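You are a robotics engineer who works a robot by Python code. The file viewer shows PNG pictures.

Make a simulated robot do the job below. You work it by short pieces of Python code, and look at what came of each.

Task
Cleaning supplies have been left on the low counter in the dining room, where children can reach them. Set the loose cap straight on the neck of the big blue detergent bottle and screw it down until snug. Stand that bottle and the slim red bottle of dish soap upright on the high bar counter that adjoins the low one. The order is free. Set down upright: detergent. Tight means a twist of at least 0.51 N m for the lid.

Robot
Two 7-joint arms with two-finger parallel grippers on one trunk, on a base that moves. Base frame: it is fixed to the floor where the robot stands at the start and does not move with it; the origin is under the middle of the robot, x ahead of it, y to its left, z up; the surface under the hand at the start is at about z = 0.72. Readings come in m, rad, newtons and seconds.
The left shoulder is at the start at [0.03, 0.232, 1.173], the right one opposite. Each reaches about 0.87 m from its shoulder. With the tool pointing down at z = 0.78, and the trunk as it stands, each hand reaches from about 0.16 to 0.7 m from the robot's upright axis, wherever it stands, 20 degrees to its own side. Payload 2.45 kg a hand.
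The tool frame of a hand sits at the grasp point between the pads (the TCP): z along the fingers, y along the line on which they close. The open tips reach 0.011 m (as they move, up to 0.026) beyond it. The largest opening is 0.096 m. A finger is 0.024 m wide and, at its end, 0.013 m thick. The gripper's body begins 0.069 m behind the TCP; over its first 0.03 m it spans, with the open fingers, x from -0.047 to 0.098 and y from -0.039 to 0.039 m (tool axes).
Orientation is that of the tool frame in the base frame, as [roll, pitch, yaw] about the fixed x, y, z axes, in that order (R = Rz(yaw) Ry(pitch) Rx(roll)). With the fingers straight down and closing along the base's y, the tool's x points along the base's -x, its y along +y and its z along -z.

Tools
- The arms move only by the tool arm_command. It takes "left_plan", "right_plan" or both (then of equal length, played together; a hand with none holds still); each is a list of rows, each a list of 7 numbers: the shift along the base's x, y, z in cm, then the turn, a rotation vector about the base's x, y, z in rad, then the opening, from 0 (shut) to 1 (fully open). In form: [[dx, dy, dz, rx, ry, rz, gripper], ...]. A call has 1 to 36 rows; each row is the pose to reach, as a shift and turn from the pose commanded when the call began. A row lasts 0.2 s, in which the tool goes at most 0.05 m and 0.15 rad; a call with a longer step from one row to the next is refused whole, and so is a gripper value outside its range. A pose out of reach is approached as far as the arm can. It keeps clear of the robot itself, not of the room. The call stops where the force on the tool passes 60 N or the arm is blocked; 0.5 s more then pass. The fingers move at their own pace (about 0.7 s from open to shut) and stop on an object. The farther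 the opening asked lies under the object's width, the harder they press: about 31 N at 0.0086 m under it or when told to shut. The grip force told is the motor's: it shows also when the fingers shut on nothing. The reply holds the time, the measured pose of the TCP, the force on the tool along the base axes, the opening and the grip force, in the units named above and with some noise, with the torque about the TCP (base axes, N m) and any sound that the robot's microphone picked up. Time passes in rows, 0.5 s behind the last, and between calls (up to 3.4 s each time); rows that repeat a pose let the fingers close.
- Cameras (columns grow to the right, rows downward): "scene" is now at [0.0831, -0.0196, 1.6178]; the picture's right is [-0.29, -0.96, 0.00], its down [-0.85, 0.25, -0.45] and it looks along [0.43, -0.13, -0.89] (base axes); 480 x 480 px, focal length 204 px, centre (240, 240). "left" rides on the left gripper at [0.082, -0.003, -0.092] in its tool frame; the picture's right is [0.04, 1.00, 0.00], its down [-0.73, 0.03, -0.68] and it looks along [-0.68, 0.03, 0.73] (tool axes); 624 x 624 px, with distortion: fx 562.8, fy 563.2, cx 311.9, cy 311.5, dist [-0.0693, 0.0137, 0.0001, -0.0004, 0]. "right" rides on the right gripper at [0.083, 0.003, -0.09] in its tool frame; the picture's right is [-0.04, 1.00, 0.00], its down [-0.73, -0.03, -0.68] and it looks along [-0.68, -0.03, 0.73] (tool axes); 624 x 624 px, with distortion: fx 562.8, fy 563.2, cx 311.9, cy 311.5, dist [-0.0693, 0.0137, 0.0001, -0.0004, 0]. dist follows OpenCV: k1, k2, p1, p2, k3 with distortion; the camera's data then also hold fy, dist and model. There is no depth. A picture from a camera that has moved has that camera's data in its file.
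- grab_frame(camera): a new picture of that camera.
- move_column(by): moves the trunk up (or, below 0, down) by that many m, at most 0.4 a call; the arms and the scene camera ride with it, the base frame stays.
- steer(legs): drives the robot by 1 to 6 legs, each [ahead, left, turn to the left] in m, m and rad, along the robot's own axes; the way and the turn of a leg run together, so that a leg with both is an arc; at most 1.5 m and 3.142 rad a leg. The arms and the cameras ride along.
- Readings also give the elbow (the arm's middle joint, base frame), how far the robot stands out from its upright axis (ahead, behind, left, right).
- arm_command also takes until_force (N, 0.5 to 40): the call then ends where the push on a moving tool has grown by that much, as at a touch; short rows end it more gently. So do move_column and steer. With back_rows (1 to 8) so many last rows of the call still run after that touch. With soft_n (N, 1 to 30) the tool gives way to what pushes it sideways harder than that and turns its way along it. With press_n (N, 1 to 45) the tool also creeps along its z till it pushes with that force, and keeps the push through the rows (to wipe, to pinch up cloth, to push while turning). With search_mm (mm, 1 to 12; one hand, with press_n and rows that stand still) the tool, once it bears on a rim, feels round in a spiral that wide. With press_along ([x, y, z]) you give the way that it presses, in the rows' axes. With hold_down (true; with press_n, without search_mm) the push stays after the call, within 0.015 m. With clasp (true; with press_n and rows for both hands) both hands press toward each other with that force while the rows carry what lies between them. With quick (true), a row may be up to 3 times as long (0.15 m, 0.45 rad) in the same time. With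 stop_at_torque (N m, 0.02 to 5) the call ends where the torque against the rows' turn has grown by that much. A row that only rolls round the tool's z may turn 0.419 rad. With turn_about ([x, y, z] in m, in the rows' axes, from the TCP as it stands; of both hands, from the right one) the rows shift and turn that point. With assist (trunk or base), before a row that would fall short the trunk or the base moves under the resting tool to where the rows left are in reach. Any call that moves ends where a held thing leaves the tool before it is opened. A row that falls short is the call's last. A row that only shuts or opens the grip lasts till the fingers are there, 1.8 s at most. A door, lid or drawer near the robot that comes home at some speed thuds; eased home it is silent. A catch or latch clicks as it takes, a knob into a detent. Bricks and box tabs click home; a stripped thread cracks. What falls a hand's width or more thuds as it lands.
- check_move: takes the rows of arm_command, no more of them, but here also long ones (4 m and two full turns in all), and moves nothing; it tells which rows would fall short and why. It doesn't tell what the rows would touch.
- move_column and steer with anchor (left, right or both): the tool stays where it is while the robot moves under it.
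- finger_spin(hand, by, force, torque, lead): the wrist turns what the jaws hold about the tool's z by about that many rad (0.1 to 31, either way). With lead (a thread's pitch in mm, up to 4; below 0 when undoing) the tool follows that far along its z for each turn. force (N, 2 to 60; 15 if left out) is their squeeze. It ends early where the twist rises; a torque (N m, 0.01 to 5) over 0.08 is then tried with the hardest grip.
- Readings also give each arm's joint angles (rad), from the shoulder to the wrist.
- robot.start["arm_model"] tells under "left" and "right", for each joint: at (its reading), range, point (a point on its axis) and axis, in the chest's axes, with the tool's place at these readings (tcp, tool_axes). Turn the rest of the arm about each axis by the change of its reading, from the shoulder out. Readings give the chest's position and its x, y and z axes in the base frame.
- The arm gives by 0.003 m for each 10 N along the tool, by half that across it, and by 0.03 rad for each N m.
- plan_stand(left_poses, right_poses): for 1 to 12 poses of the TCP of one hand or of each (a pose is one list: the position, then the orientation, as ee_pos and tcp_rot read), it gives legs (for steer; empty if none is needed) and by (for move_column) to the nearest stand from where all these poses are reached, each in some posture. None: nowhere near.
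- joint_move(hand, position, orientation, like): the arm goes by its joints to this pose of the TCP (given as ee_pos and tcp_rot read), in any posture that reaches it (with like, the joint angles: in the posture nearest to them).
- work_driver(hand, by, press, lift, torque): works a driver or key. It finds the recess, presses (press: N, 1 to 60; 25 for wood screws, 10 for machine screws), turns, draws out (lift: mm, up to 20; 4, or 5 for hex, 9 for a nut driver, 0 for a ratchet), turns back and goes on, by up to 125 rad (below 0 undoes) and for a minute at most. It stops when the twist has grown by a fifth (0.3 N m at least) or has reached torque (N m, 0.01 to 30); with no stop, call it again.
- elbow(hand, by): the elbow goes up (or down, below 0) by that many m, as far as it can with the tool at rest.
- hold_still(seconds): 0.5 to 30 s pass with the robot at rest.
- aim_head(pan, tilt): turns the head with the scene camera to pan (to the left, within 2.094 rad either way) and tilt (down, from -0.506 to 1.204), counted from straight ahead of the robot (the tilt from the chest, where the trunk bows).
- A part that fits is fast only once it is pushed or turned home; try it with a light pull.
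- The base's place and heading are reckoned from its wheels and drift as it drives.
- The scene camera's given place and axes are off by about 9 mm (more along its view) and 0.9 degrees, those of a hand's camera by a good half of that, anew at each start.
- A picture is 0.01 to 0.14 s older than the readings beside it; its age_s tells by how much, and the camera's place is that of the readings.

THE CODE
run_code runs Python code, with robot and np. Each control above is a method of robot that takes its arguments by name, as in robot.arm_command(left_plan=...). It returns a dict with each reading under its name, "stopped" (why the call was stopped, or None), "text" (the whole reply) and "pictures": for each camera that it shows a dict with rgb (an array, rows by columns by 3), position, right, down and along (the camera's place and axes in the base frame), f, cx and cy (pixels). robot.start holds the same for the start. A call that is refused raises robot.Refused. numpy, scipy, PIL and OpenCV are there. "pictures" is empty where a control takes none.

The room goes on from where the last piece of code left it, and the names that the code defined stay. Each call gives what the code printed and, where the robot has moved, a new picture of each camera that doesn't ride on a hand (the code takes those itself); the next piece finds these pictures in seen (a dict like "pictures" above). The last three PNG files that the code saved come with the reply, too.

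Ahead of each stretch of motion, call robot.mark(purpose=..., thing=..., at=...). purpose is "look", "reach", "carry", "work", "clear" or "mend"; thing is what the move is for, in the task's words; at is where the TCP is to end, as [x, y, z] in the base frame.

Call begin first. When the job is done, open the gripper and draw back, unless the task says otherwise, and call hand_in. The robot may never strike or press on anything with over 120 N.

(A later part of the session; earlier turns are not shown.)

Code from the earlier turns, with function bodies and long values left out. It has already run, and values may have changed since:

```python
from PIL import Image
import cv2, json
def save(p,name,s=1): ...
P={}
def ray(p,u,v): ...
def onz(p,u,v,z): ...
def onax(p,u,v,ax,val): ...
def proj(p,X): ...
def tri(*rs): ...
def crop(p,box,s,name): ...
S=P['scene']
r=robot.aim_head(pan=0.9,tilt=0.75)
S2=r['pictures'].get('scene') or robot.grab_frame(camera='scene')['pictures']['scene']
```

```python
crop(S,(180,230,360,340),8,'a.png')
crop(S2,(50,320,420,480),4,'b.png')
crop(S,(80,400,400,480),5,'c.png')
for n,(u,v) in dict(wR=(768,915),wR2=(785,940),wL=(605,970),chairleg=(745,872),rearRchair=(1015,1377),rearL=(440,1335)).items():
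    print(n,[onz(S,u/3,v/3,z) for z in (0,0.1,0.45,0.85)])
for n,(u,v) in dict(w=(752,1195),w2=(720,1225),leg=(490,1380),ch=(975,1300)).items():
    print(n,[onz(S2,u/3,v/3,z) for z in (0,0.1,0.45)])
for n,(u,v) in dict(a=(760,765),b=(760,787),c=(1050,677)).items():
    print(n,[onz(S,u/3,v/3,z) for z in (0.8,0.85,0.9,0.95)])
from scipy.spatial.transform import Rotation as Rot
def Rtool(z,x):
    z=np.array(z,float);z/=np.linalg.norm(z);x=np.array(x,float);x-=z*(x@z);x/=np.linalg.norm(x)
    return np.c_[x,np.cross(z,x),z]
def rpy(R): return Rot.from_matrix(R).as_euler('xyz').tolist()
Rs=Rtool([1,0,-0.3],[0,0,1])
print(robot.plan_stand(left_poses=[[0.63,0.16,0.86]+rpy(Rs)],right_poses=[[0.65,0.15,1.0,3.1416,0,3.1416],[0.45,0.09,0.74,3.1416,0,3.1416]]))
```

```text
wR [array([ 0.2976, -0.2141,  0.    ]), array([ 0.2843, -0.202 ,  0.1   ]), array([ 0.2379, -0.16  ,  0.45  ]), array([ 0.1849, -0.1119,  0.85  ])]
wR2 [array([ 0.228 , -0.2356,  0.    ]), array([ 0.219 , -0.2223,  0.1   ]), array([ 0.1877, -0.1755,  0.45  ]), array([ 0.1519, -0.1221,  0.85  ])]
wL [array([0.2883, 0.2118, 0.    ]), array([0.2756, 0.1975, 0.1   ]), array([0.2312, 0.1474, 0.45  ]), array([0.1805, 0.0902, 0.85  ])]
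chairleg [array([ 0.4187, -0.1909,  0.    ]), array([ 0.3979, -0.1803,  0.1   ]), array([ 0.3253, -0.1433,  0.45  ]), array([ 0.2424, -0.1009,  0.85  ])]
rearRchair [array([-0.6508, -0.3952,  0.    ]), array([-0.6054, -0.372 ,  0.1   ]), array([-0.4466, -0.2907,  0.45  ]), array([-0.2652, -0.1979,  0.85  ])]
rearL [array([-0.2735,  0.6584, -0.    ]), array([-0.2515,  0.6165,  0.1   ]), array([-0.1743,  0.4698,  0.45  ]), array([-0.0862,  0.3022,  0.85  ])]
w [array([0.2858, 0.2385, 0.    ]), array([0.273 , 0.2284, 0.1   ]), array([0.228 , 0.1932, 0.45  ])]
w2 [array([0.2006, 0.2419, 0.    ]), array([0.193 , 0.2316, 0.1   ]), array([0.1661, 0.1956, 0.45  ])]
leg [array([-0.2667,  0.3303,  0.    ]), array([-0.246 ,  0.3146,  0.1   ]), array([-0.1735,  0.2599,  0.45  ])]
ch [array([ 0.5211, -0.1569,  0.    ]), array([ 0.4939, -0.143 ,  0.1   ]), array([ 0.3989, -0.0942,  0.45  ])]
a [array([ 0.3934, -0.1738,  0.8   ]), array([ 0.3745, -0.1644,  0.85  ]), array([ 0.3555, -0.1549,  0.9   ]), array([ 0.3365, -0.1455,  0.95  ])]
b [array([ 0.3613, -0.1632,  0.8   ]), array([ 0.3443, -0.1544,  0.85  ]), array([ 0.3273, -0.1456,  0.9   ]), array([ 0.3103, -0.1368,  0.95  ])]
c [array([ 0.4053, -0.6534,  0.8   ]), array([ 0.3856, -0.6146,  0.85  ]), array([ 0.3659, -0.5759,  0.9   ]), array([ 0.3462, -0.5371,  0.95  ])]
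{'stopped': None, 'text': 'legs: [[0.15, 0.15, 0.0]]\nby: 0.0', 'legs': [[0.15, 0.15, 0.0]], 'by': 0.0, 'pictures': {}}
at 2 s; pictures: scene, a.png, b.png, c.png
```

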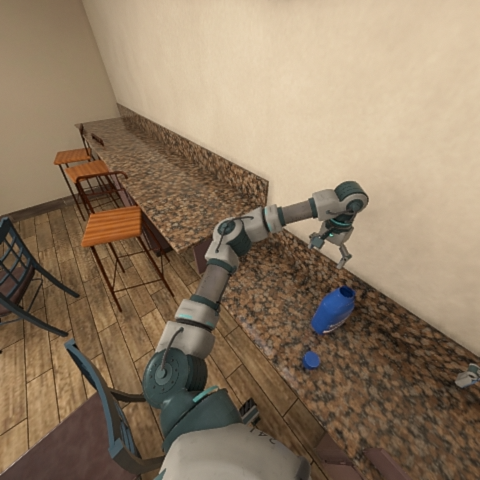

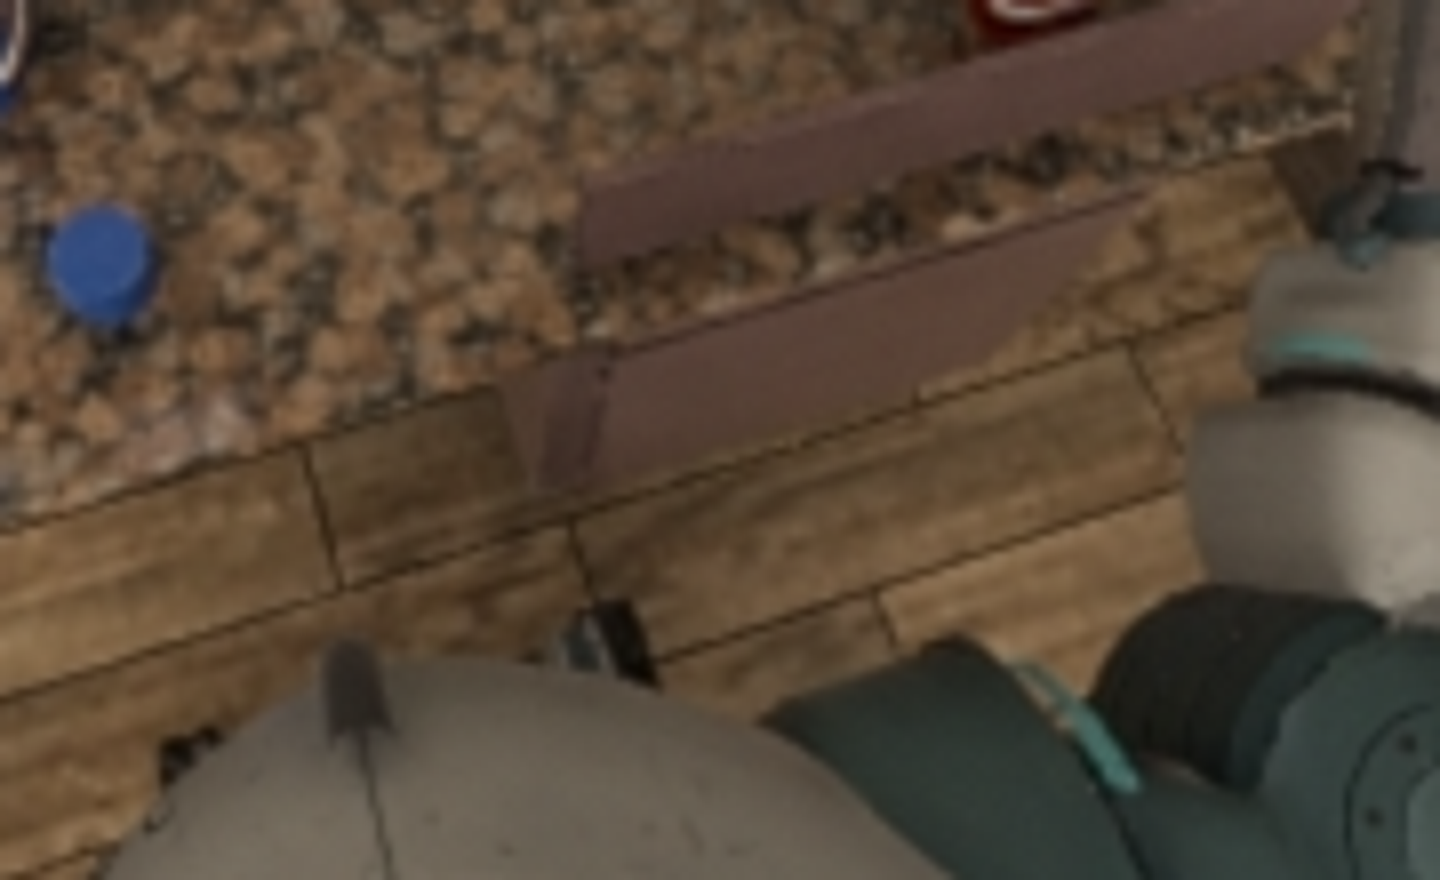

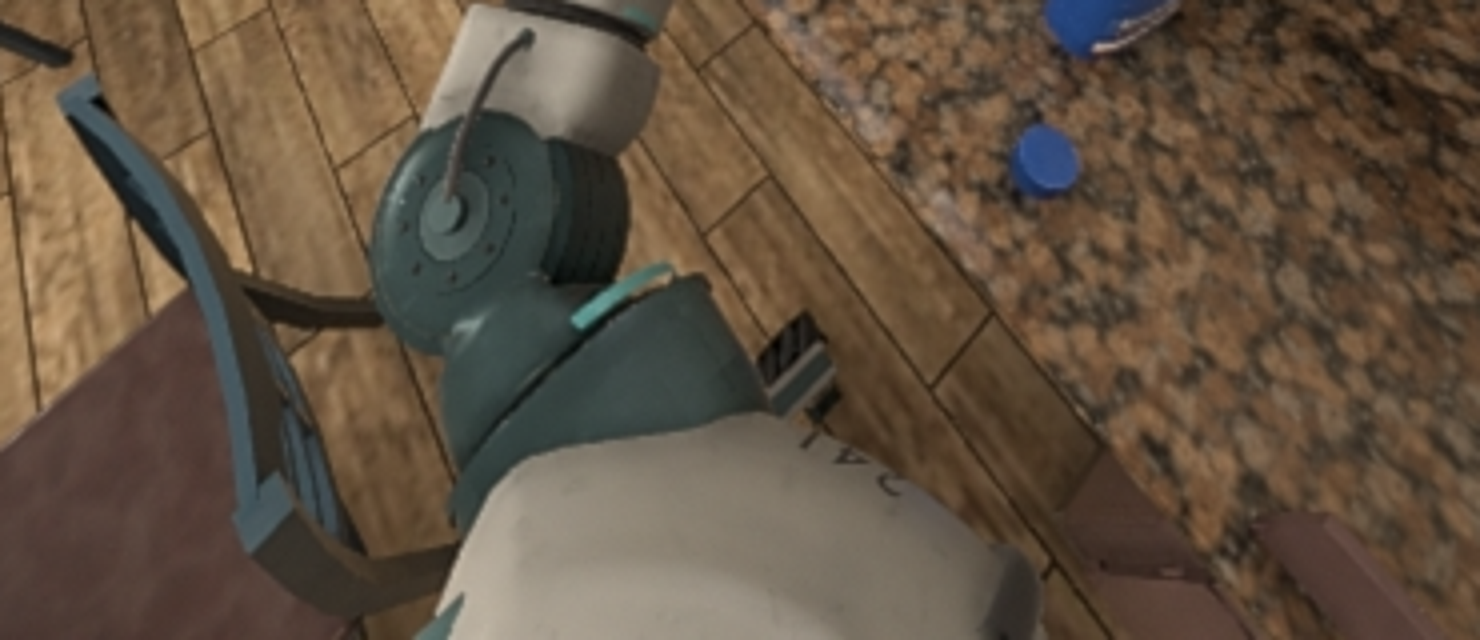

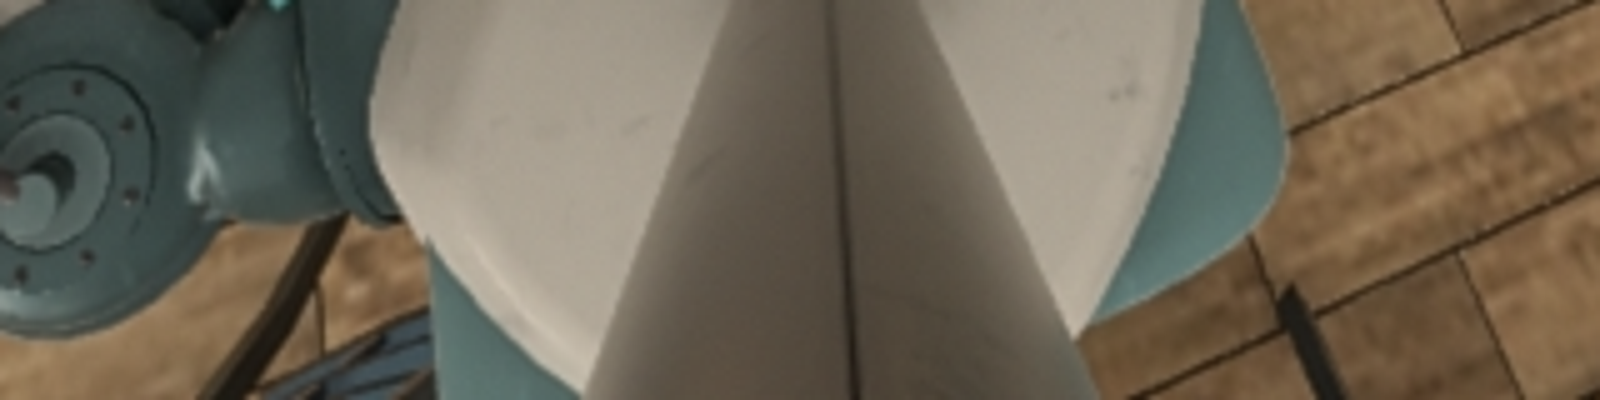

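```python
from scipy.optimize import least_squares
AM=robot.start['arm_model']
last=r
def fk(h,q,st=None):
    st=st or last
    m=AM[h];R=np.eye(3);t=np.zeros(3);pts=[]
    for i in range(7):
        p=np.array(m['point'][i]);a=np.array(m['axis'][i]);a/=np.linalg.norm(a)
        pts.append(R@p+t)
        Ri=Rot.from_rotvec(a*(q[i]-m['at'][i])).as_matrix()
        t=R@(p-Ri@p)+t;R=R@Ri
    C=np.array(st['chest axes']).T;c=np.array(st['chest position'])
    return C@(R@np.array(m['tcp'])+t)+c,C@R@np.array(m['tool_axes']).T,[C@p+c for p in pts]
def ik(h,p,R,q0,w=0.003):
    rg=np.array(AM[h]['range']);q0=np.clip(q0,rg[:,0]+1e-3,rg[:,1]-1e-3)
    def f(q):
        pp,RR,_=fk(h,q)
        return np.r_[pp-p,0.3*Rot.from_matrix(RR@R.T).as_rotvec(),w*(q-q0)]
    s=least_squares(f,q0,bounds=(rg[:,0],rg[:,1]))
    return s.x,np.linalg.norm(s.fun[:6])
def side(yaw,pitch,up):
    y,pt=np.radians([yaw,pitch])
    return Rtool([np.cos(y)*np.cos(pt),np.sin(y)*np.cos(pt),-np.sin(pt)],[0,0,1 if up else -1])
def down(yaw): return Rot.from_euler('z',yaw,degrees=True).as_matrix()@np.diag([-1.,1,-1])
def pose(h,st=None):
    st=st or last
    return np.array(st[h+'_ee_pos']),Rot.from_euler('xyz',st[h+'_tcp_rot']).as_matrix()
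def simpath(h,wps,q=None,start=None):
    q=np.array(last[h+'_joint angles']) if q is None else q
    p0,R0=start or pose(h)
    for p,R in wps:
        p=np.array(p,float);rv=Rot.from_matrix(R@R0.T).as_rotvec()
        for s in np.linspace(0,1,7)[1:]:
            q,e=ik(h,p0+(p-p0)*s,Rot.from_rotvec(rv*s).as_matrix()@R0,q)
        pts=fk(h,q)[2]
        print(p,'q',q.round(2),'err %.4f'%e,'elbow',pts[3].round(2),'wrist',pts[5].round(2))
        p0,R0=p,R
    return q
for up in (False,True):
    print('camera up',up)
    pre=[] if not up else [([0.53,0.25,1.05],Rtool([1,0,-1],[0,1,0]))]
    simpath('left',pre+[([0.53,0.19,0.89],side(-10,20,up)),([0.63,0.16,0.86],side(-10,20,up)),([0.5,0.06,0.86],side(-40,20,up)),([0.52,0.4,1.18],side(10,20,up)),([0.5,0.86,1.13],side(50,20,up))])
simpath('right',[([0.45,0.09,0.74],down(0)),([0.45,0.09,0.74],down(30)),([0.5,0.04,1.0],down(30)),([0.47,-0.5,0.9],down(0))])
```

```text
camera up False
[0.53 0.19 0.89] q [ 0.06  0.34 -0.16  2.11 -2.86  0.83 -3.  ] err 0.0291 elbow [0.06 0.34 0.85] wrist [0.35 0.25 0.97]
[0.63 0.16 0.86] q [ 0.34  0.28 -0.3   1.7  -2.86  0.68 -3.  ] err 0.0336 elbow [0.15 0.32 0.86] wrist [0.45 0.23 0.93]
[0.5  0.06 0.86] q [ 0.26  0.54 -0.64  2.01 -2.7   0.59 -3.  ] err 0.0000 elbow [0.12 0.39 0.88] wrist [0.35 0.18 0.93]
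[0.52 0.4  1.18] q [ 0.62  0.89  0.03  2.26 -2.59  1.52 -2.56] err 0.0000 elbow [0.17 0.5  1.01] wrist [0.33 0.37 1.25]
[0.5  0.86 1.13] q [ 0.69  1.05  0.25  1.12 -2.81  0.92 -2.85] err 0.0000 elbow [0.15 0.53 1.06] wrist [0.38 0.71 1.2 ]
camera up True
[0.53 0.25 1.05] q [ 2.47  0.78 -2.57  2.21 -2.26  0.84 -3.  ] err 0.0125 elbow [0.22 0.46 1.35] wrist [0.38 0.24 1.19]
[0.53 0.19 0.89] q [ 2.36 -0.4  -2.57  2.48 -2.39  1.47 -3.  ] err 0.2145 elbow [0.28 0.08 1.36] wrist [0.21 0.06 1.05]
[0.63 0.16 0.86] q [ 1.85  0.05 -2.57  1.9  -2.86  1.44 -3.  ] err 0.2665 elbow [0.37 0.23 1.23] wrist [0.37 0.06 0.96]
[0.5  0.06 0.86] q [ 2.46 -0.4  -2.57  2.43 -2.86  1.2  -3.  ] err 0.2194 elbow [0.25 0.08 1.39] wrist [0.23 0.05 1.07]
[0.52 0.4  1.18] q [ 2.54  0.01 -2.57  2.51 -2.18  1.71 -3.  ] err 0.2909 elbow [0.26 0.22 1.43] wrist [0.25 0.1  1.14]
[0.5  0.86 1.13] q [ 1.29  0.91 -2.57  0.03 -2.86  0.09 -3.  ] err 0.2758 elbow [0.23 0.49 1.08] wrist [0.41 0.75 1.03]
[0.45 0.09 0.74] q [ 1.22 -0.02 -1.72  1.22 -1.9   1.31 -1.83] err 0.0000 elbow [ 0.34 -0.2   1.04] wrist [0.45 0.09 0.95]
[0.45 0.09 0.74] q [ 1.25 -0.02 -1.76  1.22 -1.87  1.28 -2.35] err 0.0000 elbow [ 0.35 -0.19  1.04] wrist [0.45 0.09 0.95]
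[0.5  0.04 1.  ] q [ 1.64  0.14 -1.5   1.4  -1.56  1.64 -2.41] err 0.0000 elbow [ 0.37 -0.25  1.18] wrist [0.5  0.04 1.21]
[ 0.47 -0.5   0.9 ] q [ 1.46  1.27 -1.56  1.52 -1.61  1.43 -2.88] err 0.0000 elbow [ 0.16 -0.55  1.15] wrist [ 0.47 -0.5   1.11]
at 2 s; pictures: none, as the robot has not moved
```

```python
from scipy.interpolate import PchipInterpolator, CubicSpline
from scipy.spatial.transform import RotationSpline
grip={'left':1.0,'right':1.0}
def path(h,wps,start=None):
    p0,R0=start or pose(h)
    ps=[p0]+[np.array(w[0],float) for w in wps]; Rs=[R0]+[w[1] for w in wps]
    gs=[grip[h]]
    for w in wps: gs.append(w[2] if len(w)>2 else gs[-1])
    t=[0]
    for i in range(1,len(ps)):
        t.append(t[-1]+max(np.linalg.norm(ps[i]-ps[i-1])/0.05,Rot.from_matrix(Rs[i]@Rs[i-1].T).magnitude()/0.15,0.05))
    t=np.array(t)/t[-1]
    return p0,R0,PchipInterpolator(t,np.array(ps)),RotationSpline(t,Rot.from_matrix(np.array(Rs))),(lambda s:np.interp(s,t,gs))
def ease(n,a=0.25):
    u=np.linspace(0,1,401);v=np.minimum(1,np.minimum(u,1-u)/a);v=v*v*(3-2*v)*0.85+0.15
    s=np.cumsum(v);s=(s-s[0])/(s[-1]-s[0]);return np.interp(np.arange(1,n+1)/n,u,s)
def rows_n(pa,n):
    p0,R0,fp,fr,fg=pa;s=ease(n)
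    Pp=fp(s);RR=fr(s)
    rows=np.c_[(Pp-p0)*100,(RR*Rot.from_matrix(R0).inv()).as_rotvec(),fg(s)]
    dp=np.linalg.norm(np.diff(np.vstack([p0,Pp]),axis=0),axis=1).max()
    Ra=Rot.concatenate([Rot.from_matrix(R0[None]),RR]);dr=(Ra[1:]*Ra[:-1].inv()).magnitude().max()
    return rows,dp,dr
def plan(left=None,right=None,v=0.04,w=0.13,nmin=2):
    pas={h:path(h,wp) for h,wp in (('left',left),('right',right)) if wp}
    for n in range(nmin,80):
        res={h:rows_n(pa,n) for h,pa in pas.items()}
        if all(x[1]<=v and x[2]<=w for x in res.values()): break
    return {h+'_plan':x[0].tolist() for h,x in res.items()}
def brief(r,hs=('left','right')):
    print('t',r['clock'],'stopped',r['stopped'])
    for h in hs:
        print(h,r[h+'_ee_pos'],r[h+'_tcp_rot'],'F',r[h+'_contact_force'],'T',r[h+'_ft_torque'],'w',r[h+'_width'],r[h+'_grasp_force'],'q',r[h+'_joint angles'],'elb',r[h+'_elbow'])
    known=set(robot.start.keys())
    for l in r['text'].split('\n'):
        if l.split(':')[0] not in known: print('  >',l)
def run(pl,**kw):
    global last
    r=robot.arm_command(**pl,**kw);last=r
    for h in grip:
        if h+'_plan' in pl: grip[h]=pl[h+'_plan'][-1][6]
    brief(r);return r
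PICS=[]
def snap(c,name=None,s=1):
    r=robot.grab_frame(camera=c);p=r['pictures'][c];p['cam']=c;p['st']={k:v for k,v in last.items() if k!='pictures'};PICS.append(p)
    if name: save(p,name,s)
    return p
robot.mark(purpose="look",thing="detergent bottle and cap",at=[0.4877,-0.1862,1.1574])
last=robot.aim_head(pan=0.1,tilt=0.9)
S3=snap('scene')
pl=plan(right=[([0.44,0.03,1.05],down(28))])
print(robot.check_move(**pl)['text'])
robot.mark(purpose="reach",thing="loose cap",at=[0.445,0.092,0.74])
r=run(pl)
R1=snap('right','right.png',2)
crop(S3,(170,160,280,290),8,'a.png')
```

```text
every row is in reach
t 6.0 stopped None
left [0.5544, 0.2442, 1.1684] [-3.14, 0.0, 3.142] F [0.0, 1.2, 0.4] T [0.0, -0.01, 0.0] w 0.096 0.1 q [1.892, 0.641, -1.398, 1.319, -1.433, 1.948, -2.417] elb [0.3107, 0.4144, 1.2564]
right [0.4391, 0.0284, 1.0515] [3.135, 0.0, -2.653] F [-0.2, -0.1, -0.1] T [-0.02, -0.03, 0.0] w 0.0959 0.1 q [1.785, 0.236, -1.518, 1.676, -1.4, 1.639, -2.18] elb [0.3653, -0.2806, 1.2328]
  > right joints allow a turn about the tool's z of: [5.76, -0.698]
at 6 s; pictures: scene, right.png, a.png
```

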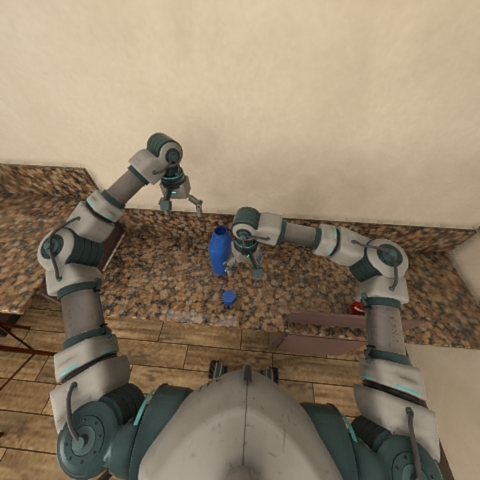

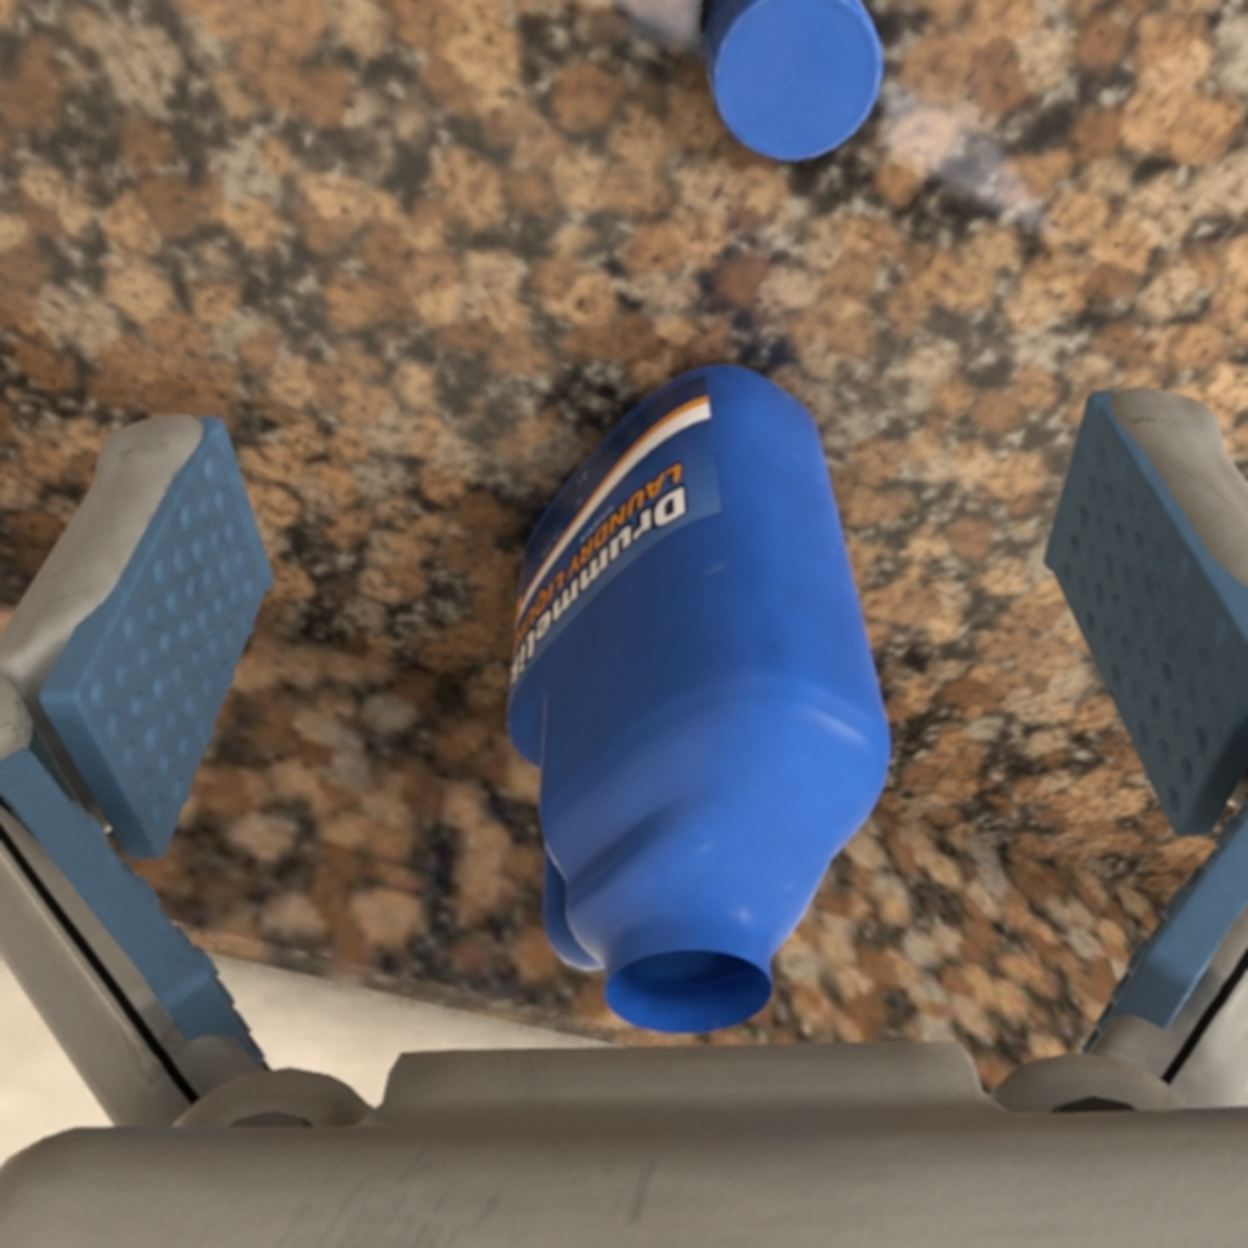

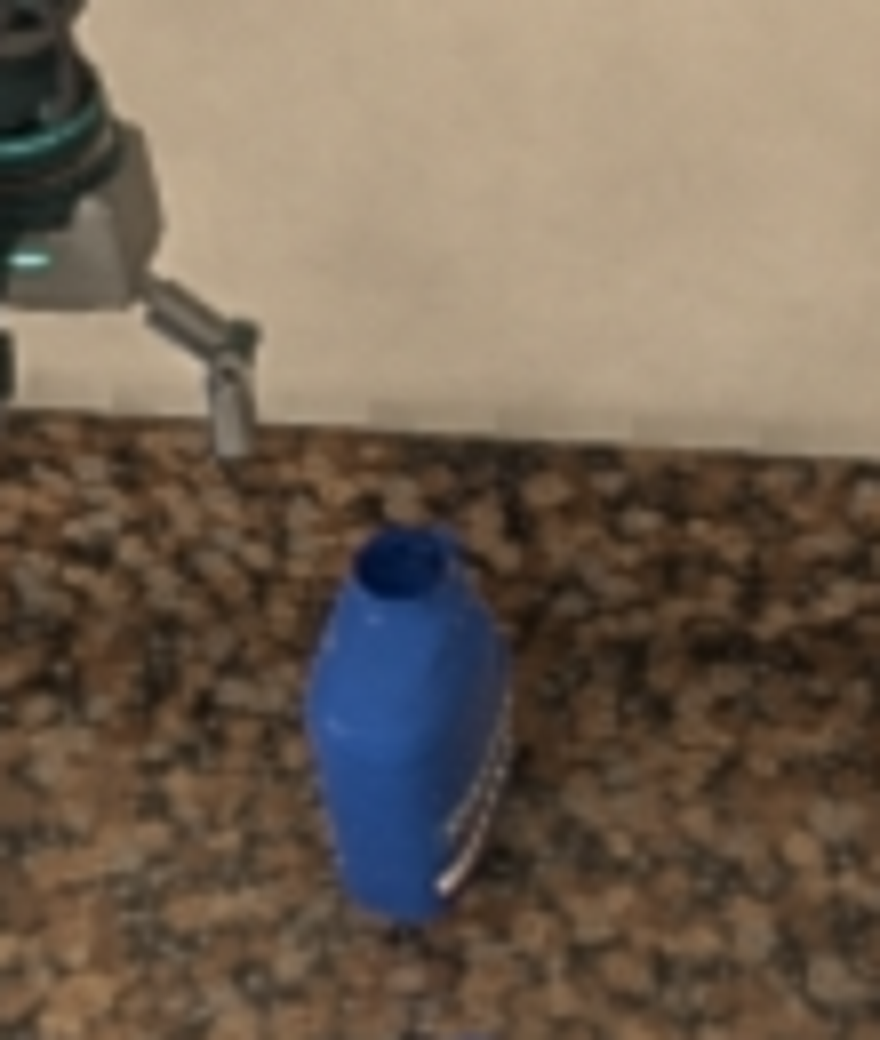

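```python
L1=snap('left','left.png',2)
S4=snap('scene')
print('neck',tri(ray(R1,688/2,991/2),ray(P['left'],149,186)), tri(ray(R1,688/2,991/2),ray(S3,170+400/8,160+563/8)))
def bluemask(p):
    a=p['rgb'].astype(float);return (a[...,2]-a[...,0])/(a.sum(2)+30)
for z in (0.74,0.75,0.76,0.77): print(z,onz(R1,796/2,67/2,z),np.linalg.norm(onz(R1,712/2,67/2,z)-onz(R1,881/2,67/2,z)),onz(S,130+62.3,180+81.5,z))
def ortho(p,z,x0=0.33,x1=0.8,y0=-0.15,y1=0.45,res=0.001):
    xs=np.arange(x1,x0,-res);ys=np.arange(y1,y0,-res)
    X,Y=np.meshgrid(xs,ys,indexing='ij');pts=np.c_[X.ravel(),Y.ravel(),np.full(X.size,z)]
    uv=proj(p,pts);d=pts-p['position'];bad=(d@p['along'])/np.linalg.norm(d,axis=1)<0.5;uv[bad]=-10
    uv=uv.reshape(*X.shape,2).astype(np.float32)
    return cv2.remap(p['rgb'],uv[...,0],uv[...,1],cv2.INTER_CUBIC)
Image.fromarray(np.vstack([np.hstack([ortho(R1,.72),ortho(L1,.72)]),np.hstack([ortho(P['right'],.72),ortho(S3,.72)])])).save('a.png')
```

```text
neck (array([0.6474, 0.1517, 0.9621]), [0.002773814620111628, 0.0027738146201117865]) (array([0.6722, 0.1605, 0.9496]), [0.00742506695165845, 0.007425066951658423])
0.74 [0.4412 0.0978 0.74  ] 0.05709748781723443 [0.4654 0.0933 0.74  ]
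0.75 [0.4392 0.0952 0.75  ] 0.05566933654616802 [0.4611 0.0921 0.75  ]
0.76 [0.4372 0.0926 0.76  ] 0.054241185275101605 [0.4567 0.0908 0.76  ]
0.77 [0.4353 0.09   0.77  ] 0.05281303400403522 [0.4524 0.0895 0.77  ]
at 6 s; pictures: left.png, a.png
```

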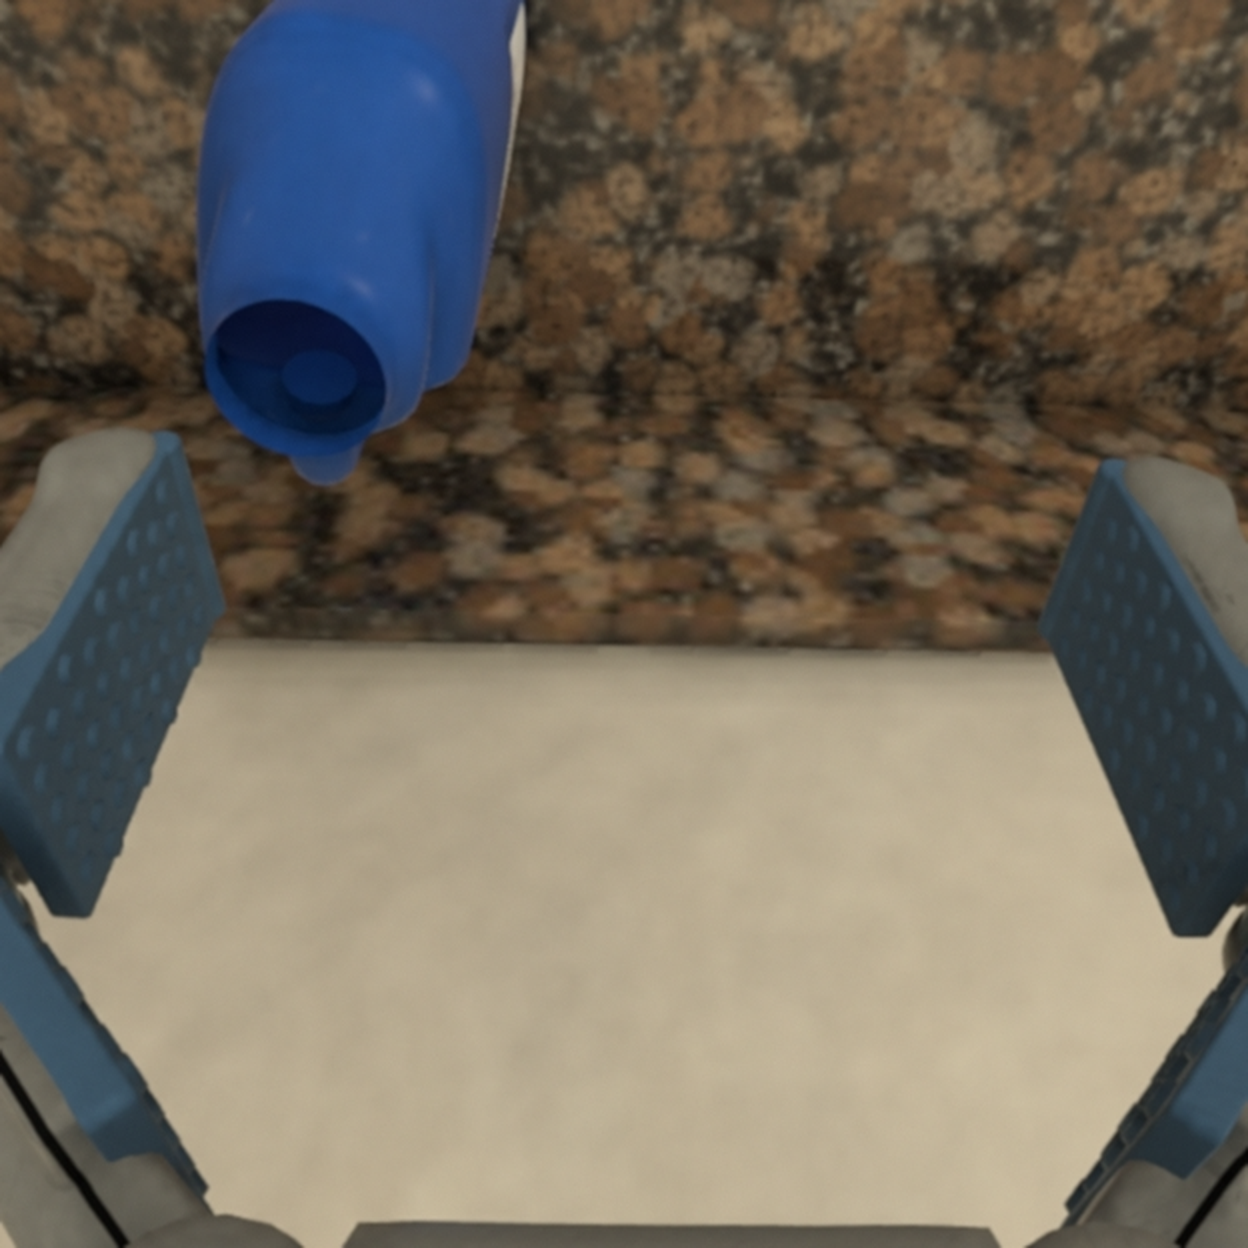

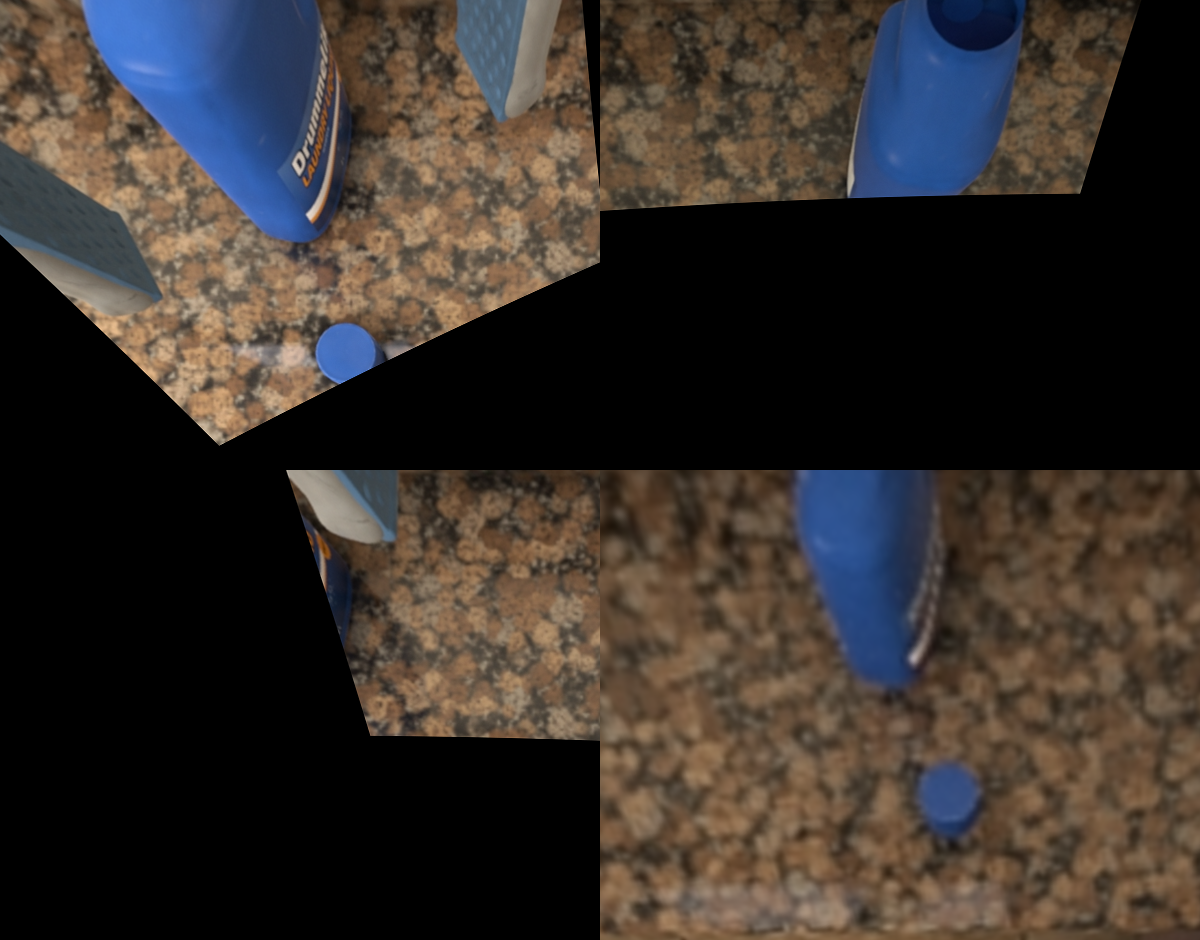

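```python
for c in P: P[c]['cam']=c
S2['cam']='scene'
CAL={c:np.zeros(6) for c in ('scene','left','right')}
def cor(p,c=None):
    c=CAL[p['cam']] if c is None else c
    M=np.c_[p['right'],p['down'],p['along']];U,_,Vt=np.linalg.svd(M);M=U@Vt
    M2=M@Rot.from_rotvec(c[3:]).as_matrix()
    q=dict(p);q['position']=np.array(p['position'])+M@c[:3];q['right'],q['down'],q['along']=M2.T
    return q
BOX=dict(x0=0.34,x1=0.79,y0=-0.7,y1=0.72,res=0.001)
def prep(p,z,sig):
    o=ortho(cor(p),z,**BOX).astype(np.float32)
    b=cv2.GaussianBlur(o,(0,0),5)
    ok=(o.sum(2)>3)&((b[...,0]-b[...,2])/(b.sum(2)+1)>0.06)
    g=np.log(o.mean(2)+10);g=cv2.GaussianBlur(g,(0,0),sig)-cv2.GaussianBlur(g,(0,0),12)
    return g,ok
def matches(pa,pb,z,srch=30):
    sc='scene' in (pa['cam'],pb['cam']);h=32 if sc else 18
    ga,oa=prep(pa,z,3 if sc and pa['cam']!='scene' else 1.2);gb,ob=prep(pb,z,3 if sc and pb['cam']!='scene' else 1.2)
    gb=np.pad(gb,srch);out=[]
    for i in range(h,ga.shape[0]-h,h):
        for j in range(h,ga.shape[1]-h,h):
            if oa[i-h:i+h+1,j-h:j+h+1].mean()<0.97 or ob[i-h:i+h+1,j-h:j+h+1].mean()<0.95: continue
            m=cv2.matchTemplate(gb[i-h:i+h+1+2*srch,j-h:j+h+1+2*srch],ga[i-h:i+h+1,j-h:j+h+1],cv2.TM_CCOEFF_NORMED)
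            a,b=np.unravel_index(m.argmax(),m.shape)
            if m.max()<0.75 or min(a,b)==0 or max(a,b)==2*srch: continue
            da=0.5*(m[a-1,b]-m[a+1,b])/(m[a-1,b]-2*m[a,b]+m[a+1,b]);db=0.5*(m[a,b-1]-m[a,b+1])/(m[a,b-1]-2*m[a,b]+m[a,b+1])
            Xa=[BOX['x1']-i*.001,BOX['y1']-j*.001,z];Xb=[Xa[0]-(a+da-srch)*.001,Xa[1]-(b+db-srch)*.001,z]
            out.append(np.r_[proj(cor(pa),Xa)[0],proj(cor(pb),Xb)[0]])
    return np.array(out)
def norm(p,uv):
    uv=np.asarray(uv,float).reshape(-1,2)
    if 'dist' in p:
        K=np.array([[p['f'],0,p['cx']],[0,p['fy'],p['cy']],[0,0,1]])
        return cv2.undistortPoints(uv[:,None].copy(),K,np.array(p['dist']))[:,0]
    return (uv-[p['cx'],p['cy']])/p['f']
def onzs(p,uv,z):
    n=norm(p,uv);d=p['along']+n[:,:1]*p['right']+n[:,1:]*p['down']
    return p['position']+d*((z-p['position'][2])/d[:,2:])
MT=[]
def addm(pa,pb,z=0.72,**k):
    m=matches(pa,pb,z,**k);print(pa['cam'],pb['cam'],len(m))
    if len(m)>=3: MT.append((pa,pb,m))
EXTRA=[]
def ba():
    global ZC
    cams=['scene','left','right']
    def f(x):
        C={c:x[6*i:6*i+6] for i,c in enumerate(cams)};z=x[18];res=[]
        for pa,pb,m in MT:
            s=0.002 if 'scene' in (pa['cam'],pb['cam']) else 0.001
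            s*=max(1,np.sqrt(len(m)/10))
            res.append(((onzs(cor(pa,C[pa['cam']]),m[:,:2],z)-onzs(cor(pb,C[pb['cam']]),m[:,2:],z))[:,:2]/s).ravel())
        for e in EXTRA: res.append(e(C,z))
        for c in cams:
            k=1 if c=='scene' else 0.55
            res.append(C[c]/(k*np.array([.006,.006,.009,.01,.01,.01])))
        res.append([(z-0.72)/0.004]);return np.concatenate(res)
    s=least_squares(f,np.r_[np.zeros(18),0.72],loss='soft_l1',f_scale=2,x_scale=0.01)
    sd=np.sqrt(np.diag(np.linalg.inv(s.jac.T@s.jac)))
    for i,c in enumerate(cams): CAL[c]=s.x[6*i:6*i+6];print(c,CAL[c],sd[6*i:6*i+6])
    ZC=s.x[18];print('z',ZC,sd[18])
    for pa,pb,m in MT:
        d=(onzs(cor(pa),m[:,:2],ZC)-onzs(cor(pb),m[:,2:],ZC))[:,:2];print(pa['cam'],pb['cam'],len(m),np.median(d,0),d.std(0))
for a,b in [(R1,P['right']),(R1,L1),(R1,S3),(L1,S3),(P['right'],S3),(R1,S),(L1,S2),(R1,S2),(S,S2)]: addm(a,b)
ba()
print('neck',tri(ray(cor(R1),688/2,991/2),ray(cor(L1),297/2,377/2)), tri(ray(cor(R1),688/2,991/2),ray(cor(S3),170+400/8-.5,160+563/8-.5)))
```

```text
right right 89
right left 75
right scene 42
left scene 33
right scene 82
right scene 47
left scene 33
right scene 47
scene scene 330
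scene [ 0.0014  0.0078 -0.0083 -0.0063  0.0054  0.0073] [0.0018 0.0025 0.0019 0.0022 0.0019 0.0017]
left [-0.004  -0.0008  0.0052 -0.0004 -0.009   0.0068] [0.0027 0.0024 0.0025 0.004  0.0039 0.0023]
right [-0.0069  0.0071 -0.0037  0.0005  0.0014  0.0012] [0.0016 0.0021 0.0022 0.0023 0.0028 0.0015]
z 0.7170611839849413 0.0030818882106081525
right right 89 [-0.0001  0.0002] [0.0003 0.0003]
right left 75 [-0.0002  0.    ] [0.0005 0.0002]
right scene 42 [-0.0005 -0.0001] [0.0004 0.0004]
left scene 33 [-0.0006 -0.0003] [0.0005 0.0003]
right scene 82 [-0.0003 -0.0012] [0.0003 0.0006]
right scene 47 [0.0002 0.0001] [0.0003 0.0004]
left scene 33 [0.0002 0.0005] [0.0004 0.0003]
right scene 47 [-0.0001  0.0007] [0.0004 0.0003]
scene scene 330 [-0.0005  0.0003] [0.0004 0.0004]
neck (array([0.6475, 0.1471, 0.9695]), [0.0006861481180947753, 0.0006861481180949512]) (array([0.6484, 0.1464, 0.97  ]), [0.0005918689870080066, 0.0005918689870080704])
at 6 s; pictures: none, as the robot has not moved
```

```python
from scipy import ndimage as ndi
def bmask(p):
    m=bluemask(p);return m
def hull(z,pics):
    xs=np.arange(0.76,0.54,-0.0005);ys=np.arange(0.23,0.06,-0.0005);X,Y=np.meshgrid(xs,ys,indexing='ij')
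    pts=np.c_[X.ravel(),Y.ravel(),np.full(X.size,z)];cnt=np.zeros(X.shape)
    for p in pics:
        uv=proj(cor(p),pts).reshape(*X.shape,2).astype(np.float32)
        m=bluemask(p).astype(np.float32)
        v=cv2.remap(m,uv[...,0],uv[...,1],cv2.INTER_LINEAR,borderValue=1)
        cnt+=v<(-0.02 if p['cam']!='scene' else -0.0)
    im=np.dstack([255*0.5**cnt]*3).astype(np.uint8)
    im[::40,:,0]=128;im[:,20::40,0]=128
    cv2.putText(im,'%.2f'%z,(3,15),0,0.5,(255,255,0));cv2.circle(im,(int((0.23-0.147)*2000),int((0.76-0.648)*2000)),3,(255,0,0),-1)
    return im
pics=[R1,L1,S,S2,S3,P['right']]
ims=[hull(z,pics) for z in (0.73,0.78,0.83,0.86,0.88,0.90,0.92,0.94)]
Image.fromarray(np.vstack([np.hstack(ims[:4]),np.hstack(ims[4:])])).save('a.png')
print('handle',tri(ray(cor(L1),325/2,478/2),ray(cor(R1),562/2,948/2)))
print('neck d',np.linalg.norm(onz(cor(R1),605/2,991/2,.9695)-onz(cor(R1),771/2,991/2,.9695)))
print('cap',tri(ray(cor(R1),796/2,67/2),ray(cor(S),130+62.3-.5,180+81.5-.5)))
print('label corners')
for u,v in [(706,378),(720,513)]: print(ray(cor(R1),u/2,v/2))
```

```text
handle (array([0.7202, 0.1342, 0.9179]), [0.0007522062804104843, 0.0007522062804104589])
neck d 0.05192485992976695
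cap (array([0.4438, 0.0904, 0.7616]), [0.0009369814630377324, 0.0009369814630378428])
label corners
(array([ 0.3684, -0.0115,  1.1473]), array([ 0.4222,  0.2891, -0.8592]))
(array([ 0.3684, -0.0115,  1.1473]), array([ 0.5036,  0.3427, -0.793 ]))
at 6 s; pictures: a.png
```

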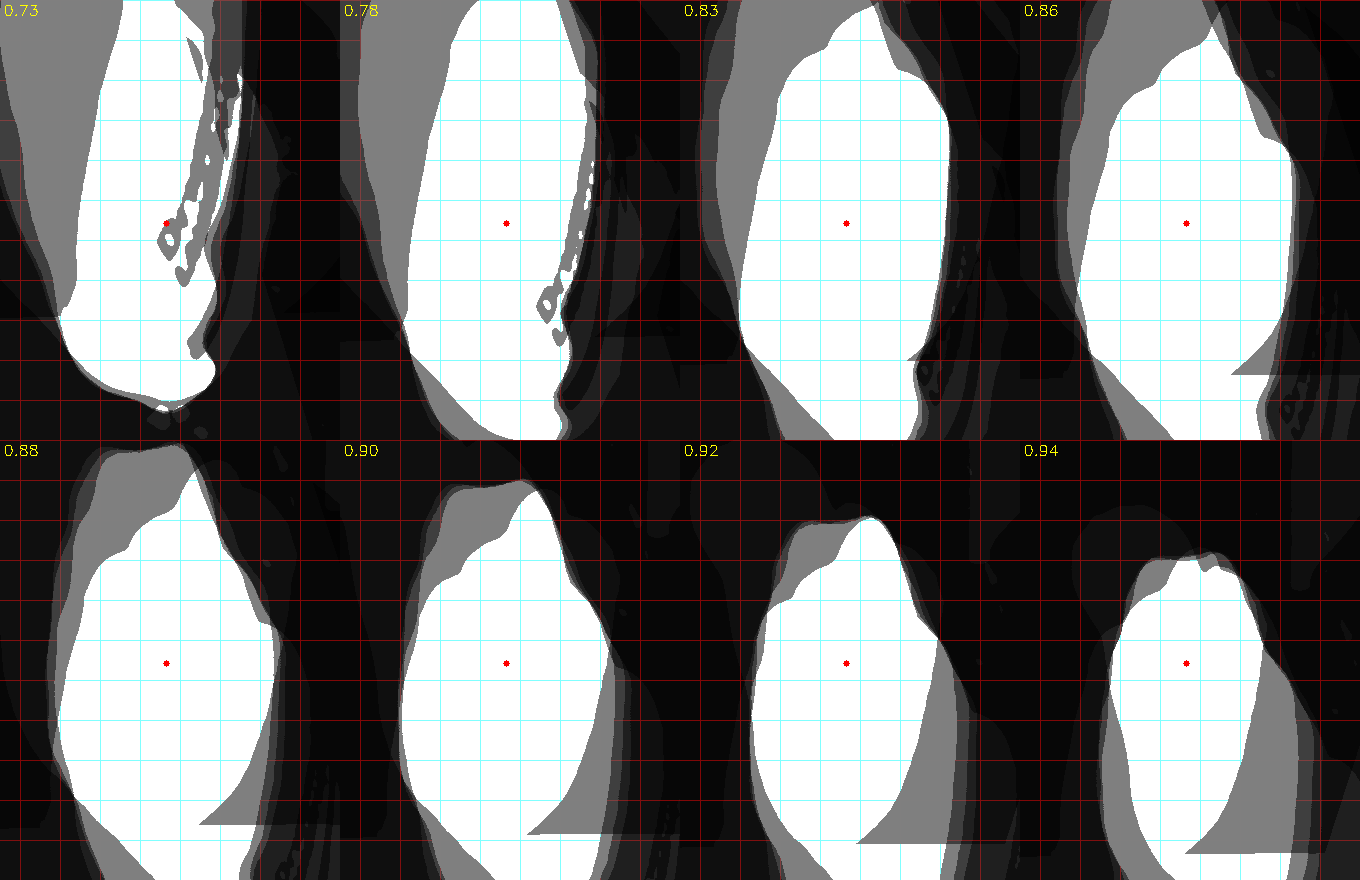

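```python
def sweep(h,p,R,N=40,seed=0):
    rg=np.array(AM[h]['range']);rs=np.random.RandomState(seed);out=[]
    for i in range(N):
        q0=rg[:,0]+rs.rand(7)*(rg[:,1]-rg[:,0]);q0[:4]=np.array([.8,.5,-.8,1.5])+rs.randn(4)*.5
        q,e=ik(h,np.array(p),R,q0,w=0.001)
        if e<1e-3: out.append((np.minimum(q-rg[:,0],rg[:,1]-q).min(),q))
    for sg in (1,-1):
        o=sorted([x for x in out if x[1][5]*sg>0 and (sg<0 or x[1][4]<0)],key=lambda x:-x[0])[:2]
        for m,q in o: print('   margin %.2f'%m,q.round(2),'elbow',fk(h,q)[2][3].round(2))
def longrows(h,wps):
    p0,R0=pose(h)
    return [list((np.array(w[0])-p0)*100)+list(Rot.from_matrix(w[1]@R0.T).as_rotvec())+[grip[h]] for w in wps]
for pt in (0,15,30):
    print(pt);sweep('left',[0.625,0.151,0.86],side(-10,pt,False))
    wps=[([0.53,0.17,0.89],side(-10,pt,False)),([0.625,0.151,0.86],side(-10,pt,False)),([0.5,0.06,0.86],side(-40,pt,False)),([0.56,0.4,1.2],side(10,pt,False)),([0.5,0.86,1.13],side(45,pt,False))]
    print(robot.check_move(left_plan=longrows('left',wps))['text'])
```

```text
0
   margin 0.11 [ 0.18 -0.03 -0.1   1.6  -2.75  0.18  2.73] elbow [0.11 0.22 0.84]
   margin 0.92 [ 0.81  0.66 -1.39  1.6  -0.92 -0.84  1.96] elbow [0.23 0.42 0.97]
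   margin 0.92 [ 0.52  0.55 -0.94  1.6  -0.99 -0.61  1.72] elbow [0.18 0.39 0.91]
left hand would fall short: row 1, 2, 3, 4, 5 (row 1: joint 5 at its end (1 is at the shoulder); short by 0.095 m and 0.524 rad; another posture of the arm reaches the last pose; with assist the robot looks for a place from which the rows are in reach)
15
   margin 0.00 [ 0.23 -0.32  0.16  1.71 -2.86  0.65  2.51] elbow [0.12 0.13 0.86]
   margin 0.00 [ 0.23 -0.32  0.16  1.71 -2.86  0.65  2.51] elbow [0.12 0.13 0.86]
   margin 0.80 [ 1.12  0.71 -1.69  1.71 -0.4  -0.89  1.82] elbow [0.27 0.44 1.04]
   margin 0.80 [ 0.65  0.62 -1.02  1.71 -0.37 -0.73  1.3 ] elbow [0.21 0.41 0.94]
left hand would fall short: row 1, 2, 3, 4 (row 1: joint 5 at its end (1 is at the shoulder); short by 0.067 m and 0.297 rad; another posture of the arm reaches the last pose; with assist the robot looks for a place from which the rows are in reach)
30
   margin 0.77 [ 1.1   0.71 -1.5   1.74  0.09 -0.88  1.38] elbow [0.27 0.44 1.04]
   margin 0.77 [ 1.25  0.71 -1.7   1.74  0.08 -0.87  1.54] elbow [0.29 0.44 1.07]
left hand would fall short: row 1, 2, 3 (row 1: joint 5 at its end (1 is at the shoulder); short by 0.028 m and 0.105 rad; another posture of the arm reaches the last pose; with assist the robot looks for a place from which the rows are in reach)
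at 6 s; pictures: scene
```

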